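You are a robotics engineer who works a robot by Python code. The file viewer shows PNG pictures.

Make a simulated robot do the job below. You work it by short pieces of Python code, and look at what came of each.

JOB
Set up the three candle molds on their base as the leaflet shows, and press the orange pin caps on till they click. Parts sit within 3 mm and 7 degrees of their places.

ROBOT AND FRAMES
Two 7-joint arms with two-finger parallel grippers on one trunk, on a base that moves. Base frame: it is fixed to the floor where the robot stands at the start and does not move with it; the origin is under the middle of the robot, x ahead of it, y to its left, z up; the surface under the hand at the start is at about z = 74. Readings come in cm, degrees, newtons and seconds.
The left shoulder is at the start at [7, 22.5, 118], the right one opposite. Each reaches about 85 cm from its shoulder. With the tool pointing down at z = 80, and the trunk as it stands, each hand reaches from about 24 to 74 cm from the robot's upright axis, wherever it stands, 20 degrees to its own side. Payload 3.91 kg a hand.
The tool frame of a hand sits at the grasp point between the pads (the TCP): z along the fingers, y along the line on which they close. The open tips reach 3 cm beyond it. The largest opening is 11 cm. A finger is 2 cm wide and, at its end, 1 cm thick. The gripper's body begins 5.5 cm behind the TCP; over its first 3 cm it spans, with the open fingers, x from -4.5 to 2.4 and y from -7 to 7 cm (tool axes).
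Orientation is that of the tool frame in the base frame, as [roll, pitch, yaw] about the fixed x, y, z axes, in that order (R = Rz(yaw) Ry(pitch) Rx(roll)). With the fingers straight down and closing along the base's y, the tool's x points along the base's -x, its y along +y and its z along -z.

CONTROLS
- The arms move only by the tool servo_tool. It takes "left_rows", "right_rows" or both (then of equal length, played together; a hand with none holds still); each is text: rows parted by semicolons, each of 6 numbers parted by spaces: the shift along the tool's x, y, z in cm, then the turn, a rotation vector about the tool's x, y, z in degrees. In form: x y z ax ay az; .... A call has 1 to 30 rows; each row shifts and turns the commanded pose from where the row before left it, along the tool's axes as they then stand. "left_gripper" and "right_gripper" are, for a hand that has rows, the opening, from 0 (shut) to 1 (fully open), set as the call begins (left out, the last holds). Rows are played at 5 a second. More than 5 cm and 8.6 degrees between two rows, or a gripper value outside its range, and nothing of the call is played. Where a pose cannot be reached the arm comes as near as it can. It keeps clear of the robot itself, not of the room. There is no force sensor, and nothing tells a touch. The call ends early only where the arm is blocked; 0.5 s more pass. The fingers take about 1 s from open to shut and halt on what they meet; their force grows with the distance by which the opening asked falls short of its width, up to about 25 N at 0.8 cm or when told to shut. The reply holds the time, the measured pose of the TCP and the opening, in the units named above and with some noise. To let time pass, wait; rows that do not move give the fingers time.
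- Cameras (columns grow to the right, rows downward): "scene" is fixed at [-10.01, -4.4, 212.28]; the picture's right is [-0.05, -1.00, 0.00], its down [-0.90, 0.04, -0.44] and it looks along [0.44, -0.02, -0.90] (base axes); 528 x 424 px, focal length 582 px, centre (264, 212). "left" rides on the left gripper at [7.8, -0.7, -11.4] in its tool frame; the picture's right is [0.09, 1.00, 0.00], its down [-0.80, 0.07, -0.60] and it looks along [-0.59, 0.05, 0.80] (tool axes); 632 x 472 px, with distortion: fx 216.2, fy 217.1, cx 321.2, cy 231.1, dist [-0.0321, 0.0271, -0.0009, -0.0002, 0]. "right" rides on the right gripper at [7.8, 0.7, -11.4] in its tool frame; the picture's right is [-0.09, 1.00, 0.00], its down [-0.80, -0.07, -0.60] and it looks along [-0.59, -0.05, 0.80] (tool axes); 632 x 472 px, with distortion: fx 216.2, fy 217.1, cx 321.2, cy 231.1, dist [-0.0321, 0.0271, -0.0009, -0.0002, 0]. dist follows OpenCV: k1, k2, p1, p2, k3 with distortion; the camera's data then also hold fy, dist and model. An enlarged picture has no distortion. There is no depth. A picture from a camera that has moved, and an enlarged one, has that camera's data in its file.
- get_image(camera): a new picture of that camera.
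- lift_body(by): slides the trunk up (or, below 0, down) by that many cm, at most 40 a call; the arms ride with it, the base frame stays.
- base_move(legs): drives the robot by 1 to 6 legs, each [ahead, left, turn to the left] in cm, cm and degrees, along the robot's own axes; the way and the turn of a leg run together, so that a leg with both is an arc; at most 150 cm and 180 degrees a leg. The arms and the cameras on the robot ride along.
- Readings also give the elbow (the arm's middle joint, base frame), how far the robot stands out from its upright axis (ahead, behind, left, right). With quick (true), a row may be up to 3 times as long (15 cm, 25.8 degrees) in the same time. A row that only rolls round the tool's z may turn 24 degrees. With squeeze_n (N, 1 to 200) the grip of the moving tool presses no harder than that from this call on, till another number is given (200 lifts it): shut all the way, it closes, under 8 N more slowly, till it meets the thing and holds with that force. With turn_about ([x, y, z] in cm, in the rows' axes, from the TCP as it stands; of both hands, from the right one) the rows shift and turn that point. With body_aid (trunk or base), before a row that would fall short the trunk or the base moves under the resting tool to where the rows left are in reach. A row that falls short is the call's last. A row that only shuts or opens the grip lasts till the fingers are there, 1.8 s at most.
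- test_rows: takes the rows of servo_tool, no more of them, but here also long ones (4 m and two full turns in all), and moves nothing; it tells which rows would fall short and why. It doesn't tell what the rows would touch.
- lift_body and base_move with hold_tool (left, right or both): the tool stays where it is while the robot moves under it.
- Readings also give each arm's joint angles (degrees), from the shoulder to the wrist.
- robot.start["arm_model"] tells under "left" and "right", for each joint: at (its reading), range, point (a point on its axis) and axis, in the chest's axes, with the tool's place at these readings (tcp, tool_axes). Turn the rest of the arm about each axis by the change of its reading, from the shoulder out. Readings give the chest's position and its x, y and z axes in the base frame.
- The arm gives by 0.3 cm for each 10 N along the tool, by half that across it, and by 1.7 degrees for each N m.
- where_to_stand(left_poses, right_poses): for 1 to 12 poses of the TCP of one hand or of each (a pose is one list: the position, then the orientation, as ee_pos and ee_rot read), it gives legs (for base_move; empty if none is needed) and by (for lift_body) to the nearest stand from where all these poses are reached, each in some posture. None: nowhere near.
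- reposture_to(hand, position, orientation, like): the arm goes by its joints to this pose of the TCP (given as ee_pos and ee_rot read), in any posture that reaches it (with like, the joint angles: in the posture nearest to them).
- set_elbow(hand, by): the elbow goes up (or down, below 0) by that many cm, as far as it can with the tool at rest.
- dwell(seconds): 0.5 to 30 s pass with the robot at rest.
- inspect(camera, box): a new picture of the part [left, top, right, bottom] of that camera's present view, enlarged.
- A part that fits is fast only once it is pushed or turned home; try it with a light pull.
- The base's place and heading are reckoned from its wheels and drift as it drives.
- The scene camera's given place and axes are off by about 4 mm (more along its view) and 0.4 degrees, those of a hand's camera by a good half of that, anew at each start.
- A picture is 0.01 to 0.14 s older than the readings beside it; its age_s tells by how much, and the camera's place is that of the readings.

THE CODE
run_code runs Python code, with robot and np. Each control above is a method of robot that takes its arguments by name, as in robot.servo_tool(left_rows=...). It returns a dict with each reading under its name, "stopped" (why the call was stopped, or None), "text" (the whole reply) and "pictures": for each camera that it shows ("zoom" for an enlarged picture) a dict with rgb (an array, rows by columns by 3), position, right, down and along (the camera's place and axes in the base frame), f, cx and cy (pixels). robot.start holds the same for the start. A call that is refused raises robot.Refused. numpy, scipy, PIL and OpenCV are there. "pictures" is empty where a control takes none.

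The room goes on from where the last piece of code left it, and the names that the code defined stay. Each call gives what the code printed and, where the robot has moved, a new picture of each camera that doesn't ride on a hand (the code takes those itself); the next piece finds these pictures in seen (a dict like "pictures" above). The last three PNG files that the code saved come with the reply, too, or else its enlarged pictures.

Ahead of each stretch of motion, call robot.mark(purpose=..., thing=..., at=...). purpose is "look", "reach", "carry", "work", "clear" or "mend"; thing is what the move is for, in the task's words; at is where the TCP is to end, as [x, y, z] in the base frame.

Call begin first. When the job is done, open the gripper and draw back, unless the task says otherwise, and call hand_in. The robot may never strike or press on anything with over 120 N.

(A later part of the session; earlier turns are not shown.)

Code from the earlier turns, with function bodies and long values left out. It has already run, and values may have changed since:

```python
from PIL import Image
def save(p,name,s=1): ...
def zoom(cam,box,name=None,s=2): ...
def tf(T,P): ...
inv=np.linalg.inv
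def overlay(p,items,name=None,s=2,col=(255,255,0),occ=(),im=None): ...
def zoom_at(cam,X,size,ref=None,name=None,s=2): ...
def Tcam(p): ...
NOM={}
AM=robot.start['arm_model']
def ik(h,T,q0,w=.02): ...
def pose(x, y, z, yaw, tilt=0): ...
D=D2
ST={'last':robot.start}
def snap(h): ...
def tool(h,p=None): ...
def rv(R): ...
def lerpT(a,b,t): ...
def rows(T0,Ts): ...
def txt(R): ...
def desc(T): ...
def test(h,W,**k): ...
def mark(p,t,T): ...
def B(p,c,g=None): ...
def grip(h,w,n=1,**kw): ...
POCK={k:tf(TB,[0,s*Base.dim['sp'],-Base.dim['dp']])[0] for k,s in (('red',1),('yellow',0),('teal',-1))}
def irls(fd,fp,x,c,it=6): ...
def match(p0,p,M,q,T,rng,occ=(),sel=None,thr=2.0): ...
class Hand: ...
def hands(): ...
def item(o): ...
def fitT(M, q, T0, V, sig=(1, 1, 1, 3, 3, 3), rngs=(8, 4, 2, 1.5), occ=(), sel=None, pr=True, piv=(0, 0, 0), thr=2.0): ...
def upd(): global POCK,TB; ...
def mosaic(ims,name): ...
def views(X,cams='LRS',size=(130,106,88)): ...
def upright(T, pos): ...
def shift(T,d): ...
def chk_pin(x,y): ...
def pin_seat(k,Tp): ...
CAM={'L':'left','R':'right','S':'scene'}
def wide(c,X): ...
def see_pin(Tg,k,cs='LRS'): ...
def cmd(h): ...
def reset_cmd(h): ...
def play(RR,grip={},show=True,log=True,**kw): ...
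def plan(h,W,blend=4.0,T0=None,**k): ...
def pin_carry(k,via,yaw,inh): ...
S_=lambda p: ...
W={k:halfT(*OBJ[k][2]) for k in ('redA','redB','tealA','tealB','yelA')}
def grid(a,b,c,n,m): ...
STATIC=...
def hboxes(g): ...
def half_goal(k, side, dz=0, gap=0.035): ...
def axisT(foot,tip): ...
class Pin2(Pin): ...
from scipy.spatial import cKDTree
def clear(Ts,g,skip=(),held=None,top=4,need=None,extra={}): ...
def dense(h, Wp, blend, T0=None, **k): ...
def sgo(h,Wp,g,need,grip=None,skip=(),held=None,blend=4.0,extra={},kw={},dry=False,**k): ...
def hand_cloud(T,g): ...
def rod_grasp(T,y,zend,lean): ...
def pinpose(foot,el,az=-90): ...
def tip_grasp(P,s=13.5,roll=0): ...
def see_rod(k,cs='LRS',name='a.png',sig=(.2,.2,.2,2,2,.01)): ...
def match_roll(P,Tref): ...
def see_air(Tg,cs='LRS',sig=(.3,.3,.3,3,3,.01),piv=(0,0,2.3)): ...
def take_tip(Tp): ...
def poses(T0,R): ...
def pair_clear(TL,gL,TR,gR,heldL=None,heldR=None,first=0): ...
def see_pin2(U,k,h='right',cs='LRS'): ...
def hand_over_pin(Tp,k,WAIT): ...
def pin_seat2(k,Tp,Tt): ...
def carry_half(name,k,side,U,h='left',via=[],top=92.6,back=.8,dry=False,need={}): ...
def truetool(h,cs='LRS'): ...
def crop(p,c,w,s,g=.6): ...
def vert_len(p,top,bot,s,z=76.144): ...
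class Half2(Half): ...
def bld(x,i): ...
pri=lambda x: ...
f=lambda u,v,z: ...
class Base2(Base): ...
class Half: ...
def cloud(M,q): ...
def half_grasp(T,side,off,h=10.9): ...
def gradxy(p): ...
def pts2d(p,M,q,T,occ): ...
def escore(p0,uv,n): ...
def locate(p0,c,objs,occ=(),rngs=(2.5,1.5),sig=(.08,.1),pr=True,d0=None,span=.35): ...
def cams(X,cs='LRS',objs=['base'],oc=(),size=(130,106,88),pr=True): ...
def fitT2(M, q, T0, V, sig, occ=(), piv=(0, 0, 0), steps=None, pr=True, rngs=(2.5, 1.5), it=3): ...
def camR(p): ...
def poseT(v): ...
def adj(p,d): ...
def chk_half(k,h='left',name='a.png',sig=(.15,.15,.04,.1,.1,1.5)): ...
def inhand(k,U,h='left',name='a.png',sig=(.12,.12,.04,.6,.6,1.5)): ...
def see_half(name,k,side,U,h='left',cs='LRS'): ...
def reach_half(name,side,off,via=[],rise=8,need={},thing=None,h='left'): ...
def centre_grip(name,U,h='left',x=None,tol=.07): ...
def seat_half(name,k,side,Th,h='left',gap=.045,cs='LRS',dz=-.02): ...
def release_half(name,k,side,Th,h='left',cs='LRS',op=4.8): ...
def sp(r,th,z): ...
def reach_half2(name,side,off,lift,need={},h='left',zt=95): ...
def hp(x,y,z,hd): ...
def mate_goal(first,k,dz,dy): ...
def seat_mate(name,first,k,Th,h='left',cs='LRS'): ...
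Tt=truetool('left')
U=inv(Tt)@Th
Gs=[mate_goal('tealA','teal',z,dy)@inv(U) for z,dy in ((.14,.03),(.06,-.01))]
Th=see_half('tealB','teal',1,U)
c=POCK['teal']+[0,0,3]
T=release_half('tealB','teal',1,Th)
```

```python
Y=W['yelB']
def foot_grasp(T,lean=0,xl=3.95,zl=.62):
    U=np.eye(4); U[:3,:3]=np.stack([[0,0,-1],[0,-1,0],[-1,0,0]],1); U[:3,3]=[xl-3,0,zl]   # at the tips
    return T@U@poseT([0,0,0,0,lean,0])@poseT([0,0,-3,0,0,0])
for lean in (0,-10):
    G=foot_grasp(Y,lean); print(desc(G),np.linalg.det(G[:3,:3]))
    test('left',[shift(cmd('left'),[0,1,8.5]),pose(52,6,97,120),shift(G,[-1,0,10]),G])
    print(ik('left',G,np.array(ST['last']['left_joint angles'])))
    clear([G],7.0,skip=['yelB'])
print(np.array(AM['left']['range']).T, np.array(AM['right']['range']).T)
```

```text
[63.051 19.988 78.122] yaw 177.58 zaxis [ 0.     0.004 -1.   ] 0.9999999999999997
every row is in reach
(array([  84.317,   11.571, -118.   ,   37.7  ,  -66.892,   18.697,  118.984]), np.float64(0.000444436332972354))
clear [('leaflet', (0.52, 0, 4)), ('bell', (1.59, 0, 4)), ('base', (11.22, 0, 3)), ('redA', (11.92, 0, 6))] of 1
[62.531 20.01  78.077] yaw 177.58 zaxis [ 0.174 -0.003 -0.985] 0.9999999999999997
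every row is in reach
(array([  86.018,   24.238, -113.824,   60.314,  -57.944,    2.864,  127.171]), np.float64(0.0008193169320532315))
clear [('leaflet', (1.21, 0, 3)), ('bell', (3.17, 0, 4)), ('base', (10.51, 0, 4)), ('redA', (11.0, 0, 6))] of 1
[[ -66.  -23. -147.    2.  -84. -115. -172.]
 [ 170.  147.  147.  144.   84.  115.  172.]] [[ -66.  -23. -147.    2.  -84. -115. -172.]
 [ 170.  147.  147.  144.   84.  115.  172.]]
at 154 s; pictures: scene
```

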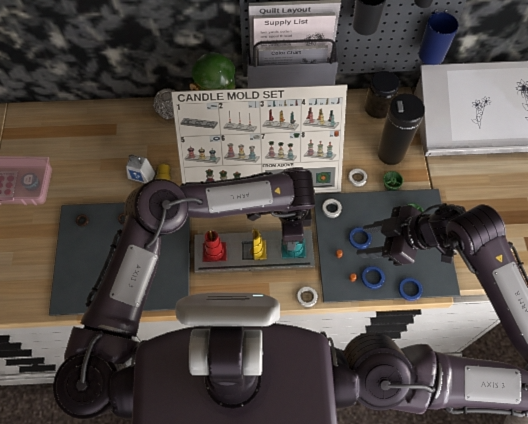

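```python
def foot_grasp(T,lean=-18,xl=1.2,zl=.75):
    U=np.eye(4); U[:3,:3]=np.stack([[0,0,-1],[0,-1,0],[-1,0,0]],1); U[:3,3]=[xl,0,zl]   # at the tips
    return T@U@poseT([0,0,0,0,lean,0])@poseT([0,0,-3,0,0,0])
G=foot_grasp(Y); print(desc(G)); clear([G],6.4,skip=['yelB'])
UL=inv(G)@Y
def hov(el,P=(46.3,-2.3,101)):
    e=np.radians(el); z=np.array([0,-np.cos(e),np.sin(e)]); x=np.array([0,np.sin(e),np.cos(e)]); T=np.eye(4); T[:3,:3]=np.stack([x,np.cross(z,x),z],1); T[:3,3]=np.array(P)-T[:3,:3]@[1.1,0,10.9]; return T
qL=np.array(ST['last']['left_joint angles']); qR=np.array(ST['last']['right_joint angles'])
for el in (35,45):
    H=hov(el); HL=H@inv(UL); HR=half_grasp(H,-1,1.1); print(el,'L',desc(HL),'R',desc(HR))
    test('left',[shift(cmd('left'),[0,1,8.5]),pose(52,6,97,120),shift(G,[-2,0,10]),G,shift(G,[-3,0,10]),HL])
    test('right',[HR@poseT([0,0,-5,0,0,0]),HR,half_grasp(half_goal('yellow',1,14.5,.9),-1,1.1),half_grasp(half_goal('yellow',1,0,0),-1,1.1)])
    print(ik('left',HL,qL),ik('right',HR,qR))
    pair_clear([HL],5,[HR],4.8)
```

```text
[62.255 20.021 78.226] yaw 177.58 zaxis [ 0.309 -0.009 -0.951]
clear [('leaflet', (1.69, 0, 3)), ('bell', (3.48, 0, 0)), ('base', (9.6, 0, 4)), ('redA', (10.55, 0, 6))] of 1
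35 L [46.3    8.468 97.066] yaw 90.00 zaxis [-0.    -0.799 -0.602] R [ 46.3  -2.3 101. ] yaw 270.00 zaxis [ 0.     0.819 -0.574]
every row is in reach
right hand would fall short: row 1, 2, 3, 4 (row 1: the arm would meet the other arm; short by 13.3 cm and 14.0 degrees; the last pose is in reach with the trunk moved by 15.0 cm; with body_aid the robot looks for a place from which the rows are in reach)
(array([  99.537,   60.41 , -110.352,  111.045,  -31.649,   31.086,   63.124]), np.float64(0.0011681571248789663)) (array([ 94.792,  53.979, -98.76 , 111.835, -33.762,  26.479,  70.742]), np.float64(0.0006676860291646664))
hands apart [6.2]
45 L [46.3    7.621 95.256] yaw 90.00 zaxis [-0.    -0.891 -0.454] R [ 46.3  -2.3 101. ] yaw 270.00 zaxis [ 0.     0.707 -0.707]
every row is in reach
right hand would fall short: row 1, 2, 3, 4 (row 1: the arm would meet the other arm; short by 13.8 cm and 11.0 degrees; the last pose is in reach with the trunk moved by 15.0 cm; with body_aid the robot looks for a place from which the rows are in reach)
(array([  91.378,   61.277, -110.593,  108.674,  -19.715,   34.649,   61.158]), np.float64(0.0011640975773899015)) (array([100.169,  49.146, -99.071, 110.968, -43.523,  23.97 ,  73.099]), np.float64(0.0006496712833615608))
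hands apart [6.2]
at 154 s; pictures: scene
```

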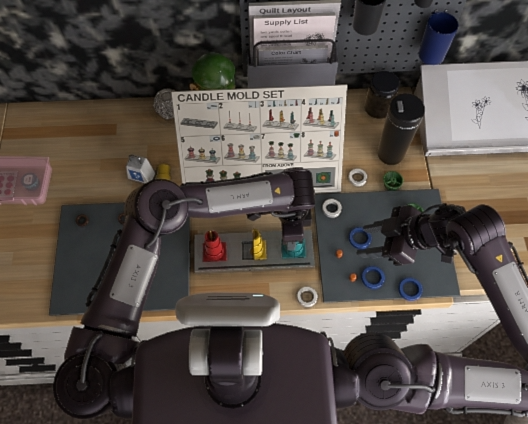

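```python
T0=cmd('left'); Hv=G@poseT([0,0,-4.5,0,0,0])
Wp=[shift(T0,[0,.8,9.3]),pose(52,7,96.5,125,-6),G@poseT([0,0,-11,0,0,0]),Hv]
kk=dict(blend=[3,8,4],v=4.4,acc=1.1,v0=(1.6,1),v1=(1.6,1))
ex={'right':hand_cloud(tool('right'),4.8)}
Ts=dense('left',Wp,**kk); clear(Ts,6.4,extra=ex,top=8)
mark('reach','yellow mold half',Hv)
sgo('left',Wp,6.4,{'*':2.0,'tealA':.9,'tealB':.9},grip=6.4,extra=ex,**kk)
oc=hands(); X=tf(Y,cloud(Half,Half.dim))
vL=B(zoom_at('left',X,130),'L'); vS=B(zoom_at('scene',X,88),'S')
T=fitT2(Half,Half.dim,Y,[vL],(.04,.25,.25,2.5,.3,.3),oc,piv=(0,0,3))
mosaic([overlay(v,[(Half,Half.dim,T)],s=1,occ=oc) for v in (vL,vS)],'a.png'); save(snap('left'),'b.png',1.5)
print(T[:3,3]-Y[:3,3],rv(T[:3,:3]@Y[:3,:3].T))
```

```text
clear [('tealA', (1.56, 0, 0)), ('tealB', (1.59, 0, 0)), ('yelB', (2.69, 138, 2)), ('pin_teal', (3.2, 139, 1)), ('leaflet', (3.4, 138, 2)), ('pin_yellow', (4.55, 144, 2)), ('pin_red', (4.63, 147, 2)), ('bell', (5.03, 138, 0))] of 156
clear [('tealA', (1.56, 0, 0)), ('tealB', (1.59, 0, 0)), ('yelB', (2.69, 138, 2)), ('pin_teal', (3.2, 139, 1))] of 156
t 158.2 n 18 left [61.035 20.057 82.593] yaw 177.82 zaxis [ 0.305 -0.006 -0.952] | err [ 0.155 -0.014  0.077] [0.115 0.204 0.229] grip 6.35 q [94.2, 34.1, -117.0, 81.0, -53.7, -5.9, 135.5]
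coarse [-0.003 -0.013  0.099 -0.289  0.036  0.053] 2.79 from 2.35
fit [-0.001  0.007 -0.002 -0.048 -0.181 -0.11 ] sd [0.025 0.005 0.028 0.067 0.094 0.178] [201] med 0.44
[0.098 0.019 0.004] [-0.05   0.15  -0.336]
at 158 s; pictures: scene, a.png, b.png
```

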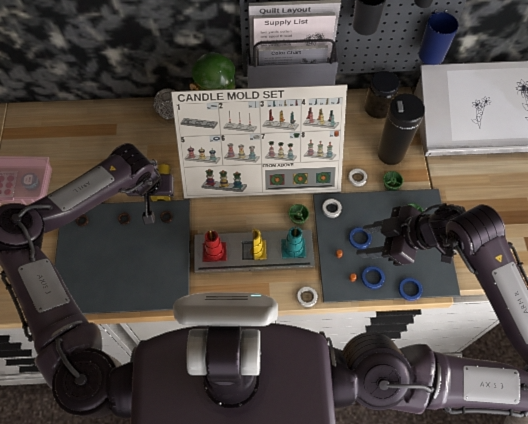

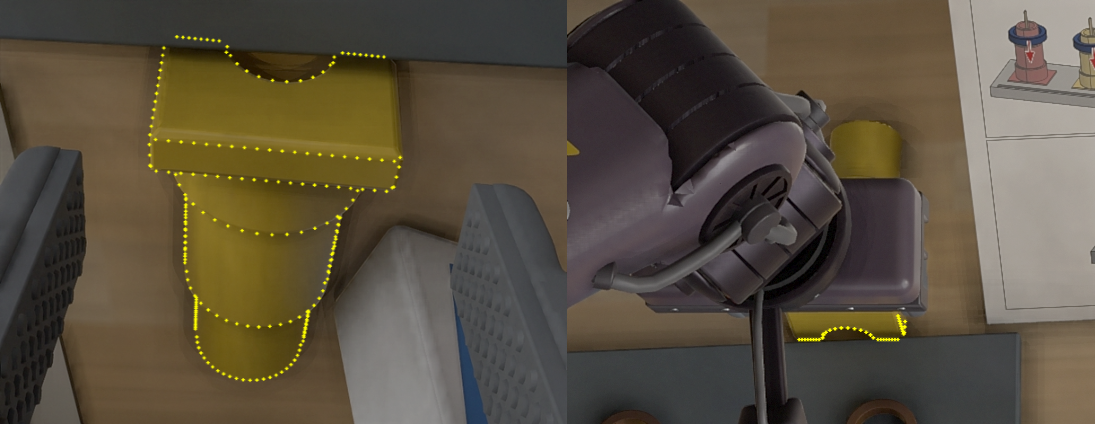

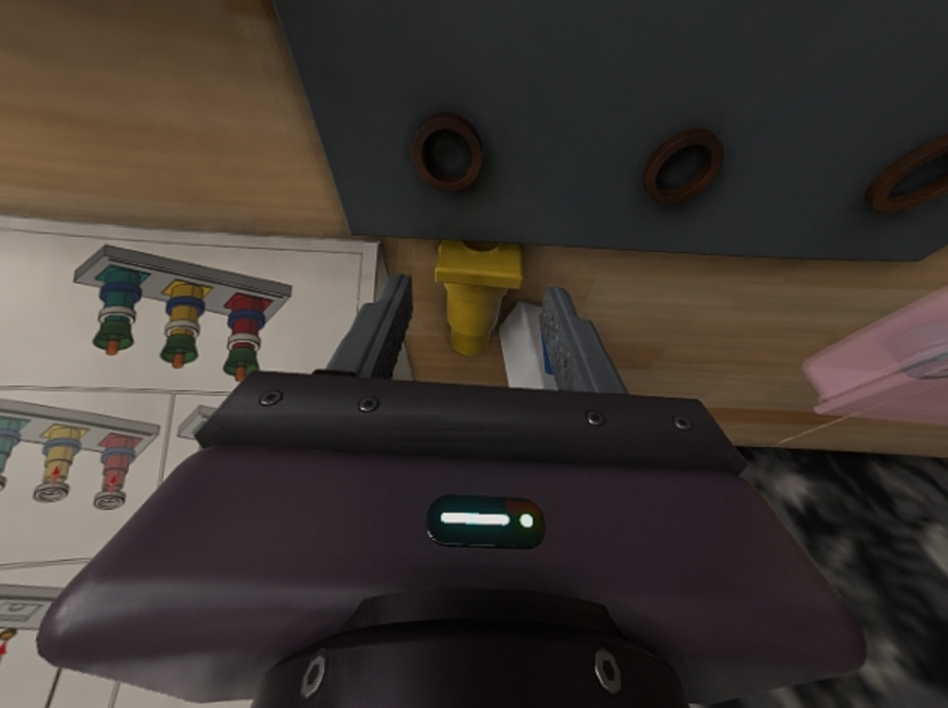

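```python
W['yelB']=Y=T; Tt=Tcam(vL)@inv(NOM['left']@poseT(D['L'])); G=foot_grasp(Y)
mark('reach','yellow mold half',G)
sgo('left',[G],6.4,{'*':1.2,'yelB':.4},T0=Tt,v=2,acc=.7)
v=B(zoom_at('left',X,130),'L'); Tt=Tcam(v)@inv(NOM['left']@poseT(D['L']))
T=fitT2(Half,Half.dim,Y,[v],(.04,.15,.15,1,.3,.3),hands(),piv=(0,0,3)); U=inv(Tt)@T
print('foot centre in tool',tf(U,[2,0,.5]))
if abs(tf(U,[2,0,.5])[0,1])>.12: play({'left':[np.array([0,tf(U,[2,0,.5])[0,1],0,0,0,0])]},log=False)
grip('left',0)
v=B(zoom_at('left',X,130),'L'); Tt=Tcam(v)@inv(NOM['left']@poseT(D['L']))
T=fitT2(Half,Half.dim,T,[v],(.04,.15,.15,1,.3,.3),hands(),piv=(0,0,3)); UL=inv(Tt)@T; print(tf(UL,[[2,0,.5],[0,0,10.4]]),T[:3,3]-Y[:3,3])
overlay(v,[(Half,Half.dim,T)],'a.png',s=1.5,occ=hands());
```

```text
clear [('yelB', (0.72, 5, 0)), ('leaflet', (1.64, 8, 3)), ('bell', (3.36, 8, 0)), ('base', (9.69, 8, 4))] of 13
t 159.5 n 5 left [62.333 20.086 78.037] yaw 177.25 zaxis [ 0.305 -0.009 -0.952] | err [ 0.107  0.03  -0.105] [0.271 0.262 0.219] grip 6.35 q [88.5, 30.4, -117.5, 73.0, -49.2, -5.6, 131.9]
coarse [-0.04  -0.069 -0.235 -0.315  0.116 -0.186] 2.59 from 1.49
fit [-0.012 -0.007  0.001  0.028 -0.069 -0.088] sd [0.023 0.005 0.037 0.071 0.142 0.144] [137] med 0.37
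foot centre in tool [[0.138 0.053 1.967]]
t 161.0 n 1 left [62.281 20.082 78.22 ] yaw 177.25 zaxis [ 0.307 -0.012 -0.952] | err [0.055 0.025 0.077] [0.096 0.14  0.225] grip 4.93 q [90.3, 30.2, -119.9, 74.0, -48.2, -4.5, 133.4]
coarse [ 0.032  0.06   0.15   0.889  0.018 -0.087] 2.57 from 1.71
fit [ 0.018 -0.003 -0.007  0.02   0.164 -0.017] sd [0.024 0.006 0.038 0.077 0.152 0.181] [134] med 0.52
[[ 0.007 -0.028  2.158]
 [-8.807  0.066  7.089]] [-0.092 -0.009 -0.013]
at 161 s; pictures: scene, a.png
```

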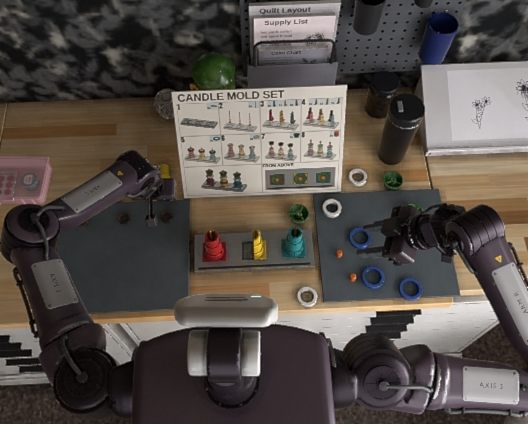

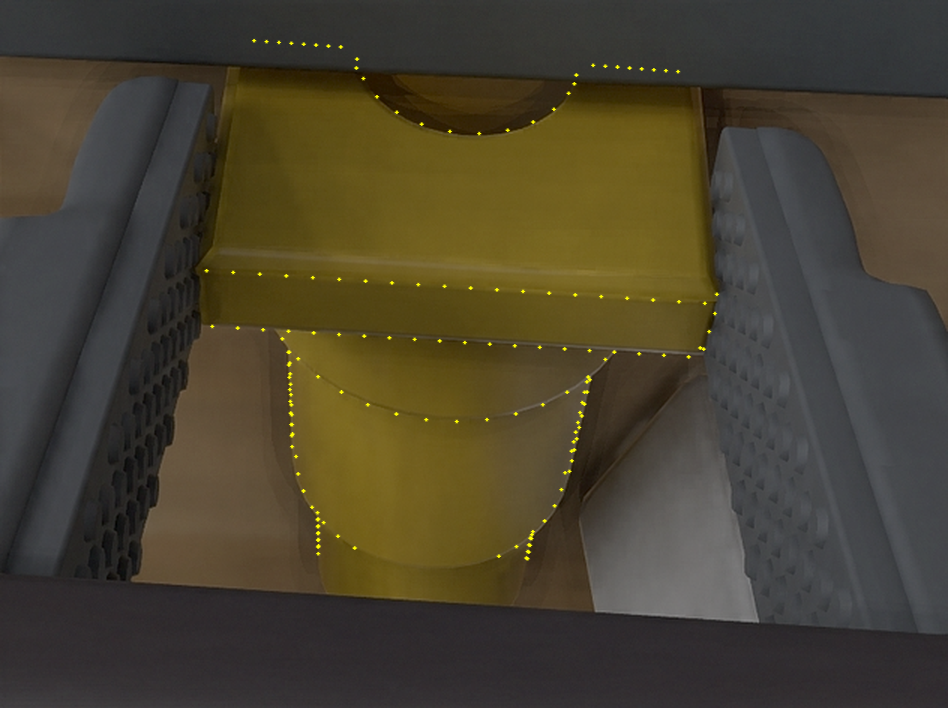

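```python
held=tf(UL,cloud(Half,Half.dim)); T0=cmd('left')
H=hov(42,(46.3,-2.3,101.3)); HL=H@inv(UL); HR=half_grasp(H,-1,1.1); PR=HR@poseT([0,0,-5.5,0,0,0])
M1=shift(T0,[-1,-.7,9]); M2=lerpT(T0,HL,.5); M2[:3,3]=[52,15,97.5]
WL=[M1,M2,HL]; kL=dict(blend=[4,6],v=3.8,acc=1.0,v0=(1.3,1.2))
clear(dense('left',WL,**kL),4.93,skip=['yelB'],held=held,top=6)
Ts=dense('left',WL,**kL); clear(Ts[8:],4.93,skip=['yelB'],held=held,top=6)
RL=plan('left',WL,**kL); R0=cmd('right'); RR=plan('right',[PR],v=3.4,acc=.9); RR=[np.zeros(6)]*(len(RL)-len(RR))+RR
clear(dense('right',[PR],4,v=3.4,acc=.9),4.8,skip=['yelB'])
pair_clear(poses(T0,RL),4.93,poses(R0,RR),4.8,heldL=held)
test('left',WL); test('right',[PR,HR,half_grasp(half_goal('yellow',1,14.5,.9),-1,1.1),half_grasp(half_goal('yellow',1,0,0),-1,1.1)])
print(robot.test_rows(left_rows=txt(RL),right_rows=txt(RR))['text'],len(RL))
```

```text
clear [('leaflet', (0.65, 30, 'held')), ('bell', (0.93, 0, 'held')), ('pin_red', (4.86, 127, 'held')), ('redA', (7.36, 149, 'held')), ('redB', (7.38, 131, 'held')), ('pin_yellow', (9.83, 131, 'held'))] of 150
clear [('leaflet', (0.65, 22, 'held')), ('bell', (1.02, 124, 'held')), ('pin_red', (4.86, 119, 'held')), ('redA', (7.36, 141, 'held')), ('redB', (7.38, 123, 'held')), ('pin_yellow', (9.83, 123, 'held'))] of 142
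clear [('pin_teal', (11.87, 30, 2)), ('pin_yellow', (13.81, 64, 2)), ('tealA', (14.33, 25, 2)), ('tealB', (14.48, 27, 2))] of 66
hands apart [43.9, 43.8, 43.7, 43.6, 42.9, 42.3, 42.0, 41.5, 40.5, 39.2, 37.1, 32.4, 26.8, 21.2, 15.7, 10.7, 6.7, 4.8, 3.5, 3.0]
every row is in reach
every row is in reach
every row is in reach 19
at 161 s; pictures: scene
```

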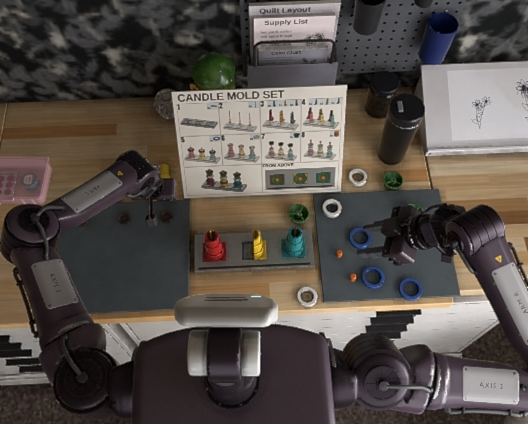

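```python
M1=shift(T0,[-1,-.6,7.5]); M15=shift(T0,[-7.5,-.6,14]); M2=lerpT(T0,HL,.55); M2[:3,3]=[49.5,15,97.5]
WL=[M1,M15,M2,HL]; kL=dict(blend=[3.5,4,6],v=4.0,acc=1.0,v0=(1.3,1.2))
Ts=dense('left',WL,**kL); clear(Ts,4.93,skip=['yelB'],held=held,top=6,need={'*':3,'bell':.85,'leaflet':1.8})
print([round(float(cKDTree(STATIC['leaflet']).query(tf(t,held))[0].min()),1) for t in Ts[:90:5]])
RL=plan('left',WL,**kL); R0=cmd('right'); RR=plan('right',[PR],v=3.4,acc=.9); RR=[np.zeros(6)]*(len(RL)-len(RR))+RR
ds=pair_clear(poses(T0,RL),4.93,poses(R0,RR),4.8,heldL=held); assert min(ds)>2.8
tx=robot.test_rows(left_rows=txt(RL),right_rows=txt(RR))['text']; print(tx); assert 'every row' in tx
mark('carry','yellow mold half',HL)
play({'left':RL,'right':RR})
def see_half_air(Tg,sig=(.2,.2,.2,1.5,1.5,1.5),cs='LRS'):
    oc=hands(); X=tf(Tg,cloud(Half,Half.dim)); V=[B(zoom_at(CAM[c],X,106 if c!='S' else 88),c) for c in cs]; ST['V']=V
    T=fitT2(Half,Half.dim,Tg,V,sig,oc,piv=(0,0,4)); mosaic([overlay(v,[(Half,Half.dim,T)],s=1,occ=oc) for v in V],'a.png'); return T
Tg=see_half_air(tool('left')@UL); U=inv(truetool('right'))@Tg; print('in right tool',tf(U,[[0,0,9.2],[0,0,0]]),U[:3,:3])
```

```text
clear [('bell', (0.94, 0, 'held')), ('leaflet', (2.41, 0, 3)), ('pin_red', (4.9, 138, 'held')), ('redA', (7.36, 161, 'held')), ('redB', (7.38, 142, 'held')), ('pin_yellow', (9.83, 142, 'held'))] of 162
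[3.7, 3.6, 3.4, 3.5, 3.5, 3.5, 4.0, 4.9, 5.8, 6.8, 7.3, 7.8, 8.5, 9.5, 10.5, 11.5, 12.6, 13.7]
hands apart [43.9, 43.8, 43.7, 43.6, 42.7, 41.8, 40.8, 40.5, 40.2, 39.9, 38.7, 36.9, 32.7, 27.2, 21.5, 16.0, 10.9, 6.9, 4.8, 3.5, 3.0]
every row is in reach
t 166.1 n 20 left [46.45   8.042 96.211] yaw 89.87 zaxis [ 0.003 -0.862 -0.506] | err [0.104 0.147 0.111] [0.204 0.112 0.085] grip 4.93 q [97.3, 61.6, -114.0, 110.6, -22.0, 33.5, 62.1]
t 166.1 n 20 right [ 46.336  -6.363 105.021] yaw 269.65 zaxis [ 0.002  0.74  -0.673] | err [0.027 0.02  0.037] [-0.248  0.211 -0.321] grip 4.78 q [112.8, 56.8, -108.6, 113.7, -38.9, 33.0, 74.7]
coarse [-0.145  0.129  0.156 -0.059 -0.102 -0.642] 2.92 from 1.99
fit [-0.002  0.    -0.01   0.021 -0.041  0.153] sd [0.003 0.003 0.005 0.041 0.034 0.113] [116, 257, 256] med 0.46
in right tool [[ 1.127  0.021  7.123]
 [ 1.027  0.057 16.322]] [[-1.    -0.002  0.011]
 [-0.002  1.    -0.004]
 [-0.011 -0.004 -1.   ]]
at 166 s; pictures: scene, a.png
```

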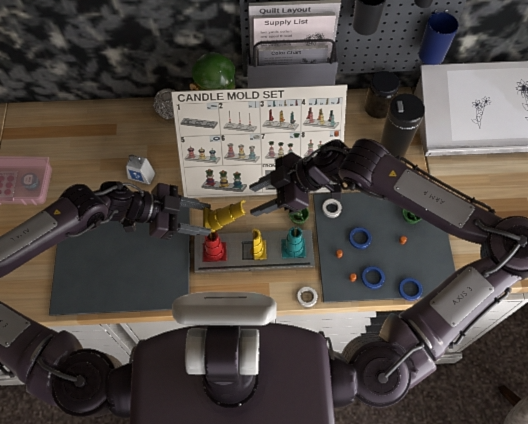

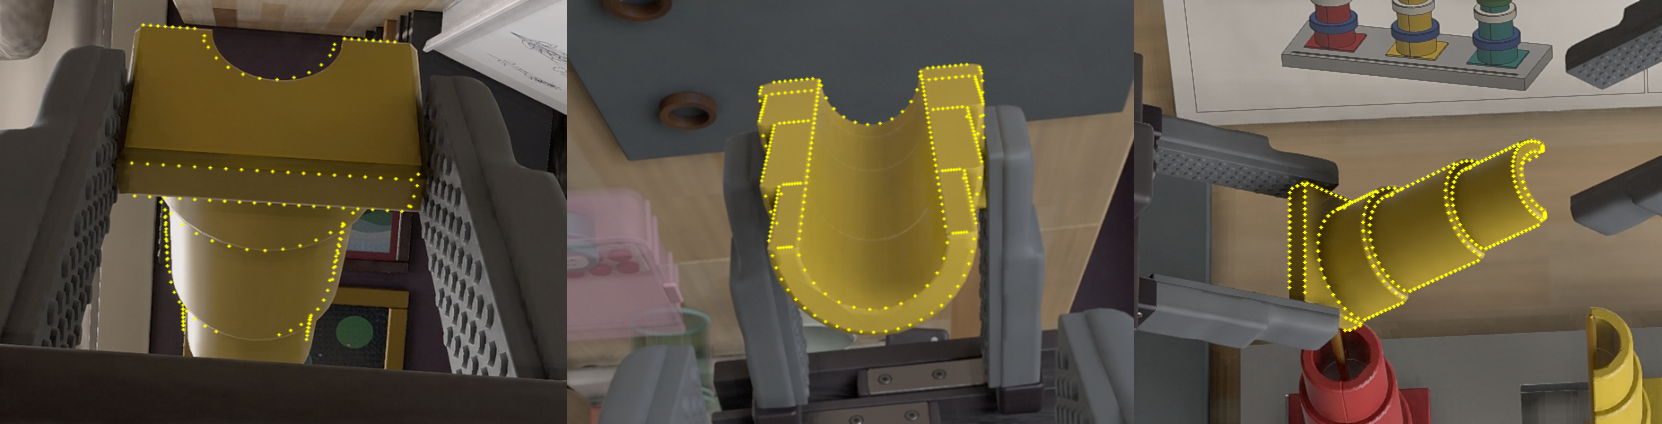

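```python
Tt=truetool('right'); GR=half_grasp(Tg,-1,1.07)
mark('reach','yellow mold half',GR)
play({'right':plan('right',[GR],T0=Tt,v=2.2,acc=.7)})
Tg=see_half_air(Tg,sig=(.1,.1,.1,.8,.8,.8)); U=inv(truetool('right'))@Tg; print('in right tool',tf(U,[[0,0,9.2],[0,0,0]]),U[:3,:3])
```

```text
t 167.5 n 5 right [ 46.266  -2.54  101.293] yaw 269.84 zaxis [-0.003  0.751 -0.66 ] | err [-0.028 -0.115 -0.013] [ 0.09   0.118 -0.191] grip 4.78 q [106.2, 51.1, -108.4, 112.9, -33.7, 26.6, 75.6]
coarse [-0.104 -0.036 -0.044 -0.12  -0.211  0.102] 2.76 from 2.29
fit [ 0.02  -0.    -0.007 -0.01  -0.188  0.041] sd [0.004 0.003 0.005 0.041 0.033 0.126] [104, 208, 224] med 0.46
in right tool [[ 1.089 -0.089  1.82 ]
 [ 1.081 -0.115 11.02 ]] [[-1.     0.     0.001]
 [ 0.     1.     0.003]
 [-0.001  0.003 -1.   ]]
at 168 s; pictures: scene, a.png
```

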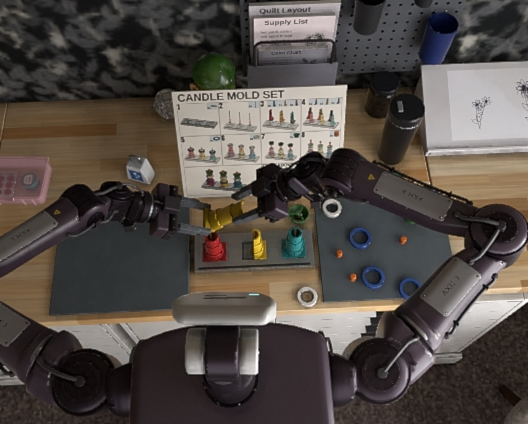

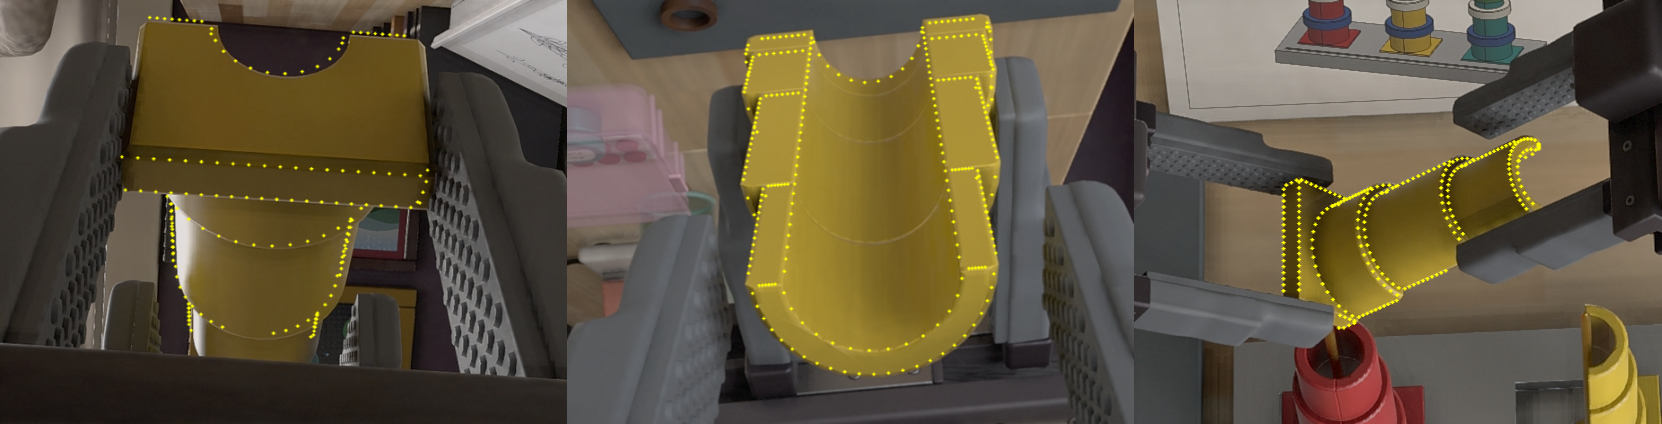

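```python
OBL=pose(39,21,97,112,-40)
L0=cmd('left'); WL=[L0@poseT([0,0,-6,0,0,0]),OBL]; RL=plan('left',WL,blend=3,v=3.8,acc=1.2)
clear(dense('left',WL,3,v=3.8,acc=1.2),6.6,skip=['yelB'])
def yel_path(U):
    Hg=mate_goal('yelA','yellow',1.35,.3); H=Hg@inv(U)
    return [shift(H,[0,1.1,13.3]),shift(H,[0,1.1,6.5]),H],dict(blend=[3,3],v=3.8,acc=1.1,v1=(1.4,2))
WR,kR=yel_path(U); held=tf(U,cloud(Half,Half.dim)); R0=cmd('right')
clear(dense('right',WR,**kR),3.1,skip=['yelB'],held=held,top=8)
RR=[np.zeros(6)]*2+plan('right',WR,**kR)
pair_clear(poses(L0,RL),6.6,poses(R0,RR),3.1,heldR=held)
print(robot.test_rows(left_rows=txt(RL+[np.zeros(6)]*(len(RR)-len(RL))),right_rows=txt(RR))['text'],len(RL),len(RR))
```

```text
clear [('pin_red', (6.48, 0, 2)), ('redA', (8.34, 0, 2)), ('redB', (8.39, 0, 2)), ('pin_yellow', (12.41, 0, 2))] of 53
clear [('yelA', (0.33, 80, 'held')), ('base', (0.55, 80, 'held')), ('pin_yellow', (1.14, 80, 'held')), ('redB', (3.76, 79, 'held')), ('pin_red', (3.78, 30, 'held')), ('redA', (5.57, 89, 'held')), ('tealB', (7.33, 80, 'held')), ('pin_teal', (9.17, 80, 6))] of 94
hands apart [0.8, 0.9, 1.1, 3.3, 6.2, 8.5, 11.3, 13.8, 15.9, 17.3, 17.6, 16.4, 15.2, 15.0, 15.2, 15.4, 15.5]
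every row is in reach 9 16
at 168 s; pictures: scene
```

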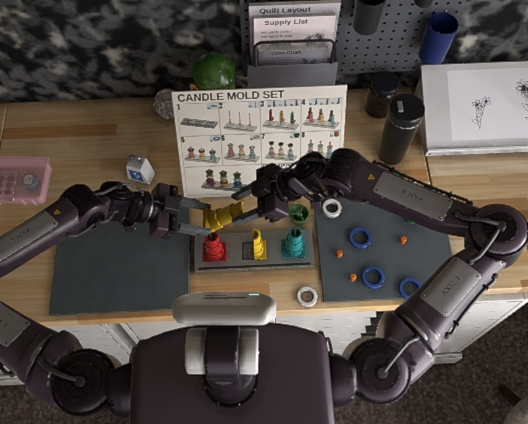

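```python
r=grip('right',0); assert 2.95<r['right_grip_width']<3.35
Tg=see_half_air(Tg,sig=(.1,.1,.1,.8,.8,.8)); U=inv(truetool('right'))@Tg; print('in right tool',tf(U,[[0,0,9.2],[0,0,0]]))
grip('left',6.6)
Tg=see_half_air(Tg,sig=(.1,.1,.1,.8,.8,.8)); U=inv(truetool('right'))@Tg; print('in right tool',tf(U,[[0,0,9.2],[0,0,0]]),U[:3,:3], ST['last']['right_grip_width'])
```

```text
t 169.0 n 1 right [ 46.317  -2.433 101.325] yaw 269.61 zaxis [ 0.007  0.752 -0.66 ] | err [ 0.024 -0.008  0.02 ] [ 0.113 -0.445 -0.421] grip 3.17 q [106.2, 51.2, -108.3, 113.1, -33.6, 26.1, 75.5]
coarse [ 0.015  0.013  0.05  -0.193 -0.112 -0.138] 2.86 from 2.6
fit [ 0.017 -0.003 -0.015  0.043 -0.108  0.128] sd [0.004 0.003 0.006 0.038 0.033 0.126] [94, 189, 231] med 0.56
in right tool [[ 1.174  0.008  1.726]
 [ 1.134  0.044 10.926]]
t 170.6 n 1 left [46.281  7.802 96.145] yaw 89.75 zaxis [ 0.    -0.863 -0.505] | err [-0.066 -0.093  0.045] [ 0.143  0.198 -0.044] grip 6.65 q [97.1, 61.4, -113.9, 110.6, -22.0, 33.4, 62.1]
coarse [-0.037  0.017  0.001  0.365  0.951 -0.052] 2.92 from 2.51
fit [ 0.012 -0.014 -0.031 -0.045  0.031 -0.037] sd [0.003 0.002 0.005 0.034 0.03  0.094] [114, 245, 255] med 0.56
in right tool [[ 1.179  0.012  1.746]
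 [ 1.275  0.063 10.946]] [[-1.    -0.005 -0.01 ]
 [-0.005  1.    -0.005]
 [ 0.01  -0.005 -1.   ]] 3.17
at 171 s; pictures: scene, a.png
```

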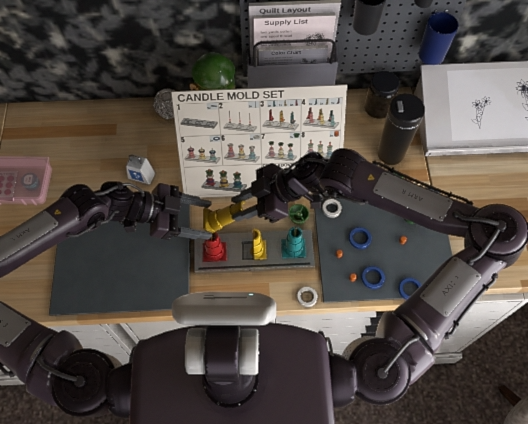

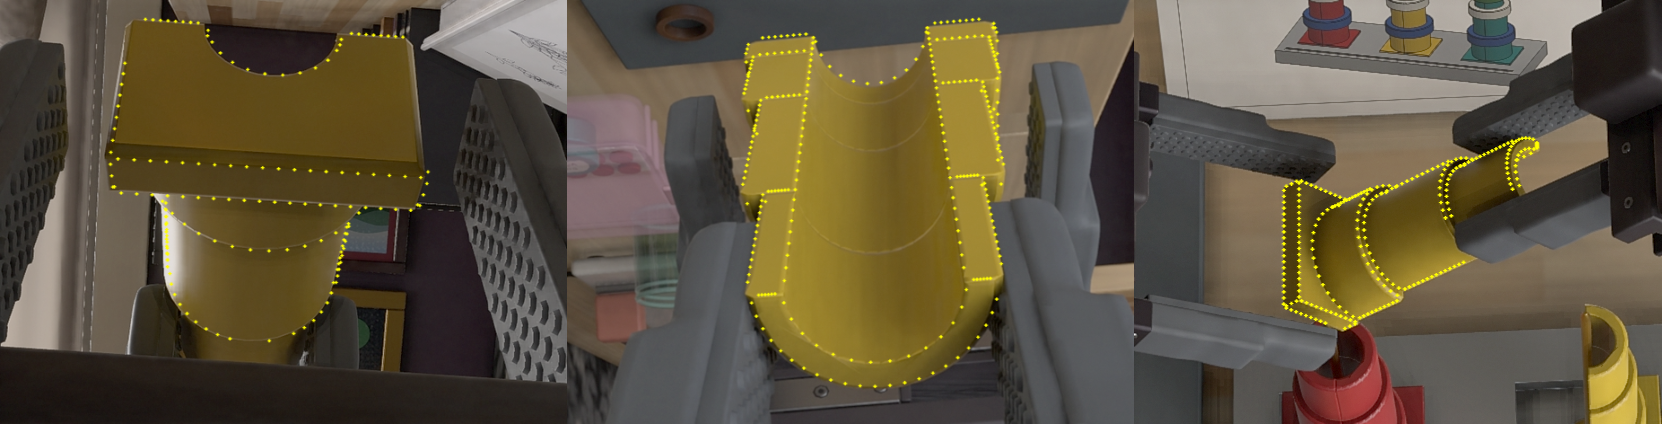

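```python
L0=cmd('left'); WL=[L0@poseT([0,0,-6,0,0,0]),OBL]; RL=plan('left',WL,blend=3,v=3.8,acc=1.2)
WR,kR=yel_path(U); WR[-1]=shift(WR[-1],[0,.12,0]); held=tf(U,cloud(Half,Half.dim)); R0=cmd('right')
clear(dense('right',WR,**kR),3.1,skip=['yelB'],held=held,top=5,need={'*':3,'yelA':.4,'base':.5,'pin_yellow':1.0})
RR=[np.zeros(6)]*2+plan('right',WR,**kR)
mark('carry','yellow mold half',WR[-1]); play({'left':RL,'right':RR})
Th=see_half('yelB','yellow',1,U,'right'); print('to mate',Th[:3,3]-W['yelA'][:3,3])
```

```text
clear [('yelA', (0.44, 80, 'held')), ('base', (0.55, 80, 'held')), ('pin_yellow', (1.18, 80, 'held')), ('redB', (3.64, 80, 'held')), ('pin_red', (3.81, 30, 'held'))] of 94
t 174.8 n 16 left [38.993 20.932 97.159] yaw 111.93 zaxis [ 0.241 -0.596 -0.766] | err [-0.024 -0.053  0.134] [-0.025 -0.108 -0.054] grip 6.65 q [109.2, 91.9, -109.4, 133.4, -53.5, 16.1, 68.5]
t 174.8 n 16 right [46.493 -2.649 87.562] yaw -89.81 zaxis [ 0.006  0.015 -1.   ] | err [ 0.184 -0.014 -0.084] [ 0.242 -0.014 -0.176] grip 3.17 q [110.6, 11.6, -122.8, 96.8, -58.5, 16.4, 84.0]
loc L [ 0.022 -0.108  0.054  0.04   0.053 -0.038] 552 med 0.26 inl 0.94
loc R [-0.036 -0.029 -0.121  0.033 -0.015  0.011] 326 med 0.37 inl 0.81
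coarse [ 0.046 -0.011 -0.007 -0.059  0.055 -0.466] 3.29 from 3.16
fit [ 0.003  0.001  0.005 -0.045  0.221  0.08 ] sd [0.006 0.004 0.007 0.068 0.089 0.253] [198, 141, 91] med 0.45
foot-goal [0.337 0.268 1.327] turn [-0.058 -0.138 -0.474]
in hand: grip point [1.13  0.002 1.749] foot [ 1.271  0.036 10.948] x [-1.    -0.012  0.015]
to mate [0.248 0.345 1.301]
at 175 s; pictures: scene, a.png
```

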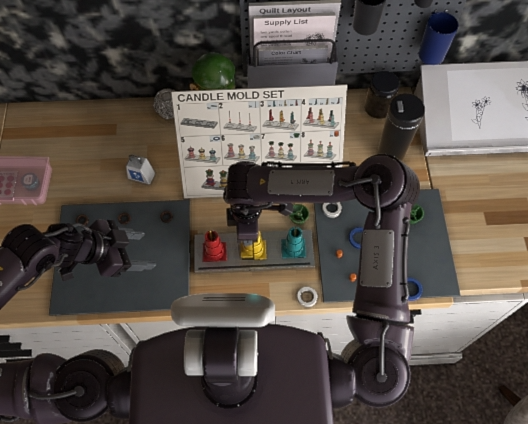

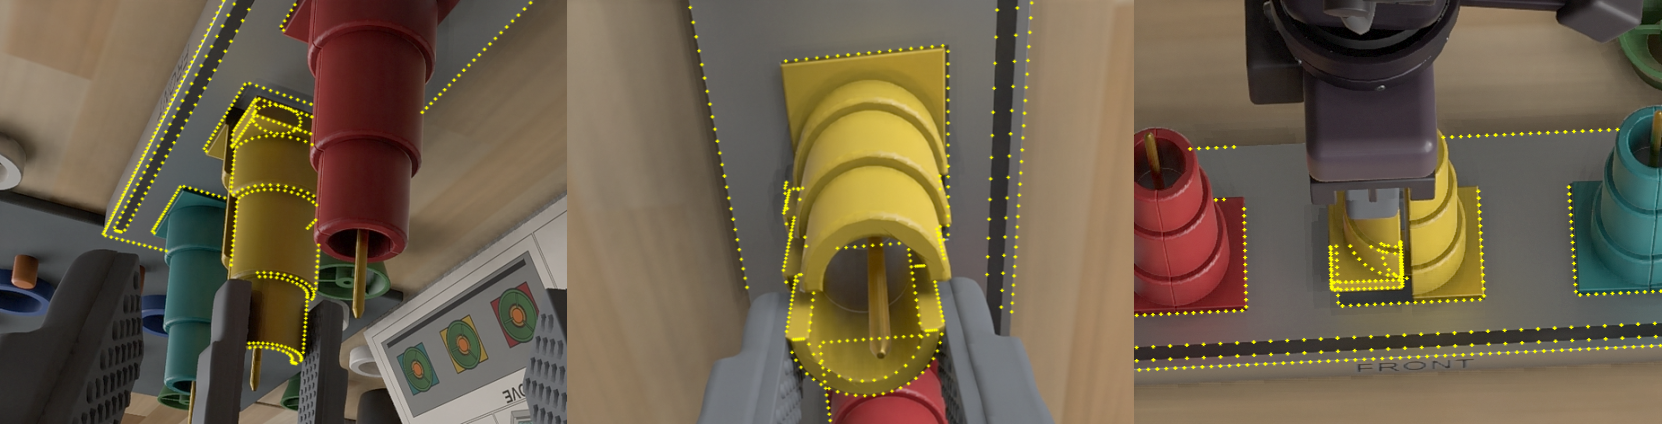

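```python
Th,U=seat_mate('yelB','yelA','yellow',Th,h='right')
mosaic([crop(v,POCK['yellow']+[0,0,5.5],min(v['rgb'].shape[1],500),1.3) for v in ST['V']],'b.png')
```

```text
t 176.3 n 6 right [46.126 -2.883 86.385] yaw -88.83 zaxis [ 0.001  0.012 -1.   ] | err [0.063 0.115 0.083] [0.008 0.093 0.208] grip 3.17 q [109.2, 11.7, -123.7, 97.1, -57.6, 14.9, 83.1]
loc L [ 0.04  -0.108  0.046  0.048  0.029 -0.029] 564 med 0.43 inl 0.91
loc R [-0.08  -0.142 -0.095  0.063 -0.03  -0.021] 322 med 0.42 inl 0.82
coarse [-0.018  0.016 -0.022  0.295 -0.358  0.424] 3.1 from 2.99
fit [ 0.001 -0.003  0.007 -0.071 -0.12   0.432] sd [0.006 0.005 0.007 0.069 0.098 0.277] [203, 110, 66] med 0.38
foot-goal [-0.058 -0.029  0.046] turn [0.214 0.306 1.386]
in hand: grip point [1.147 0.015 1.764] foot [ 1.211  0.085 10.963] x [-1.     0.003  0.007]
to mate [-0.146  0.049  0.019]
at 176 s; pictures: scene, a.png, b.png
```

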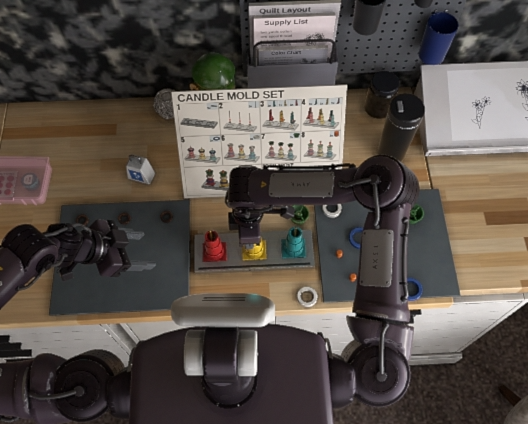

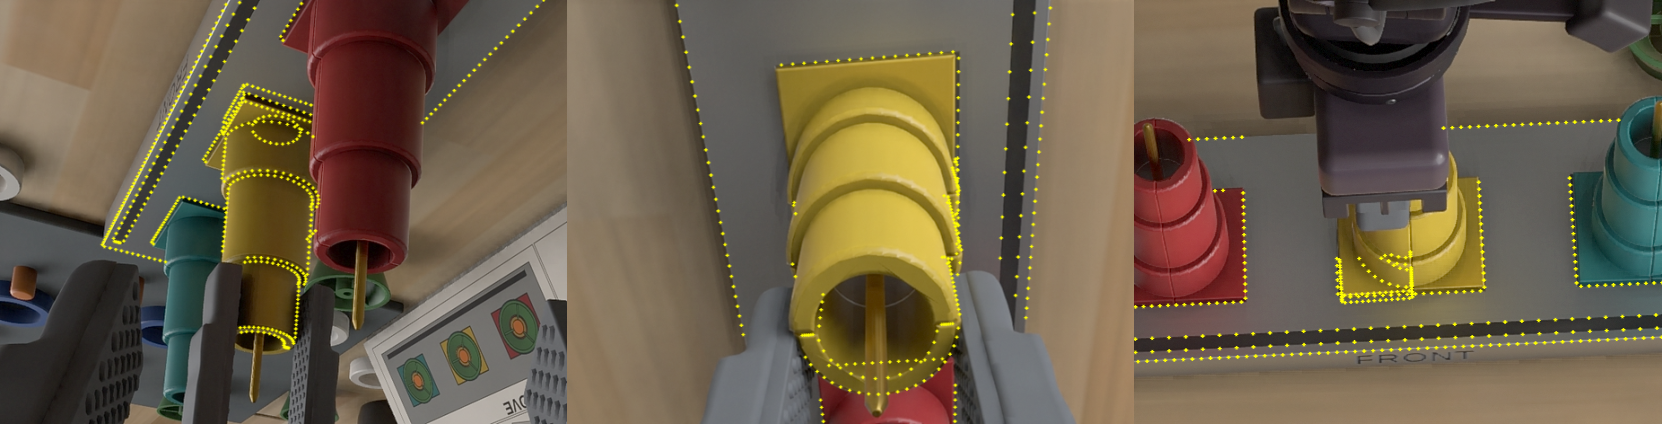

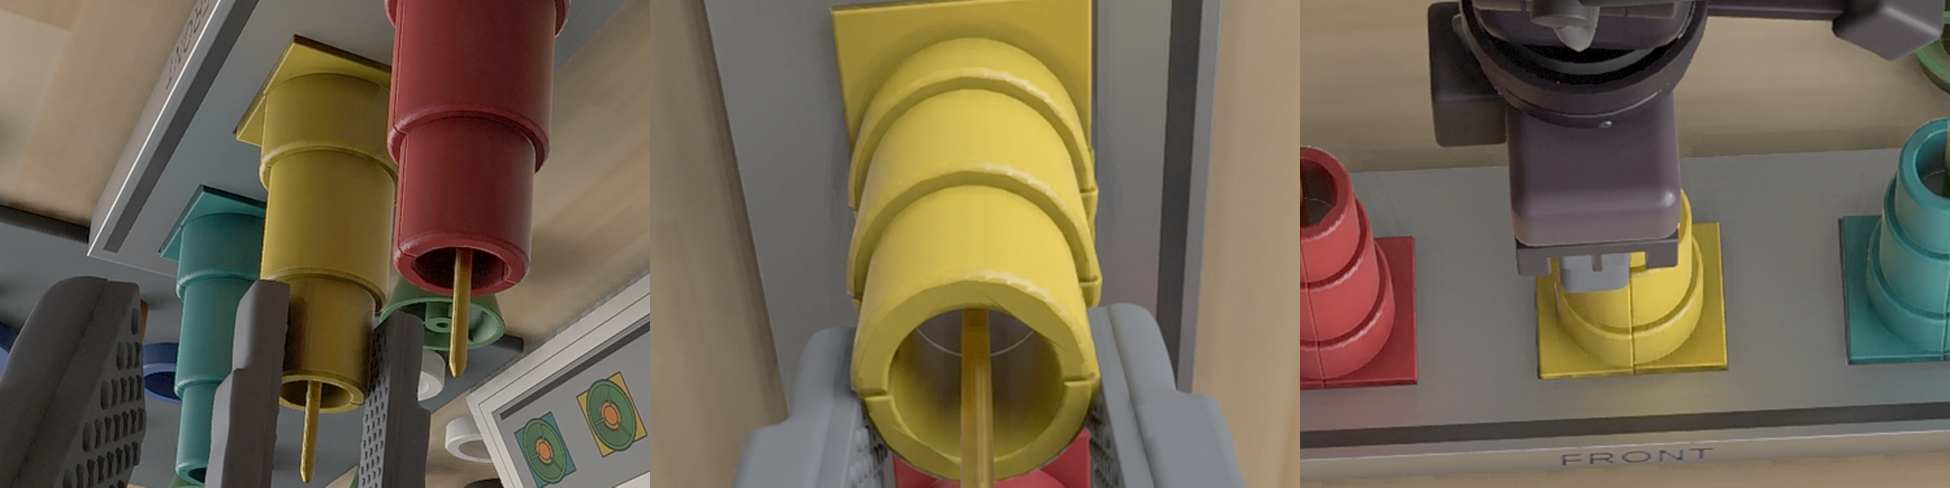

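```python
Tt=truetool('right'); Gt=shift(Tt,[.125,-.02,-.02]); mark('carry','yellow mold half',Gt)
play({'right':rows(Tt,[Gt])},log=False)
Th=see_half('yelB','yellow',1,U,'right'); print('to mate',Th[:3,3]-W['yelA'][:3,3], 'tops',tf(Th,[0,0,10])-tf(W['yelA'],[0,0,10]))
mosaic([crop(v,POCK['yellow']+[0,0,5.5],min(v['rgb'].shape[1],500),1.3) for v in ST['V']],'b.png')
```

```text
t 176.7 n 1 right [46.197 -3.019 86.391] yaw -88.89 zaxis [ 0.003  0.011 -1.   ] | err [ 0.009 -0.001  0.11 ] [-0.02   0.027  0.149] grip 3.17 q [109.2, 11.7, -123.7, 96.8, -57.6, 15.1, 82.9]
loc L [ 0.035 -0.108  0.055  0.05   0.04  -0.032] 563 med 0.25 inl 0.9
loc R [-0.05  -0.111 -0.033  0.029  0.007 -0.041] 326 med 0.29 inl 0.87
coarse [-0.013 -0.    -0.016 -0.237 -0.552 -0.217] 3.03 from 2.81
fit [ 0.007 -0.003 -0.008 -0.051 -0.156  0.549] sd [0.006 0.006 0.007 0.079 0.092 0.257] [202, 73, 65] med 0.39
foot-goal [ 0.089 -0.044  0.018] turn [ 0.448 -0.26   0.842]
in hand: grip point [ 1.137 -0.001  1.772] foot [ 1.165 -0.015 10.972] x [-1.    -0.006  0.003]
to mate [-0.     0.033 -0.008] tops [[-0.025 -0.074 -0.008]]
at 177 s; pictures: scene, a.png, b.png
```

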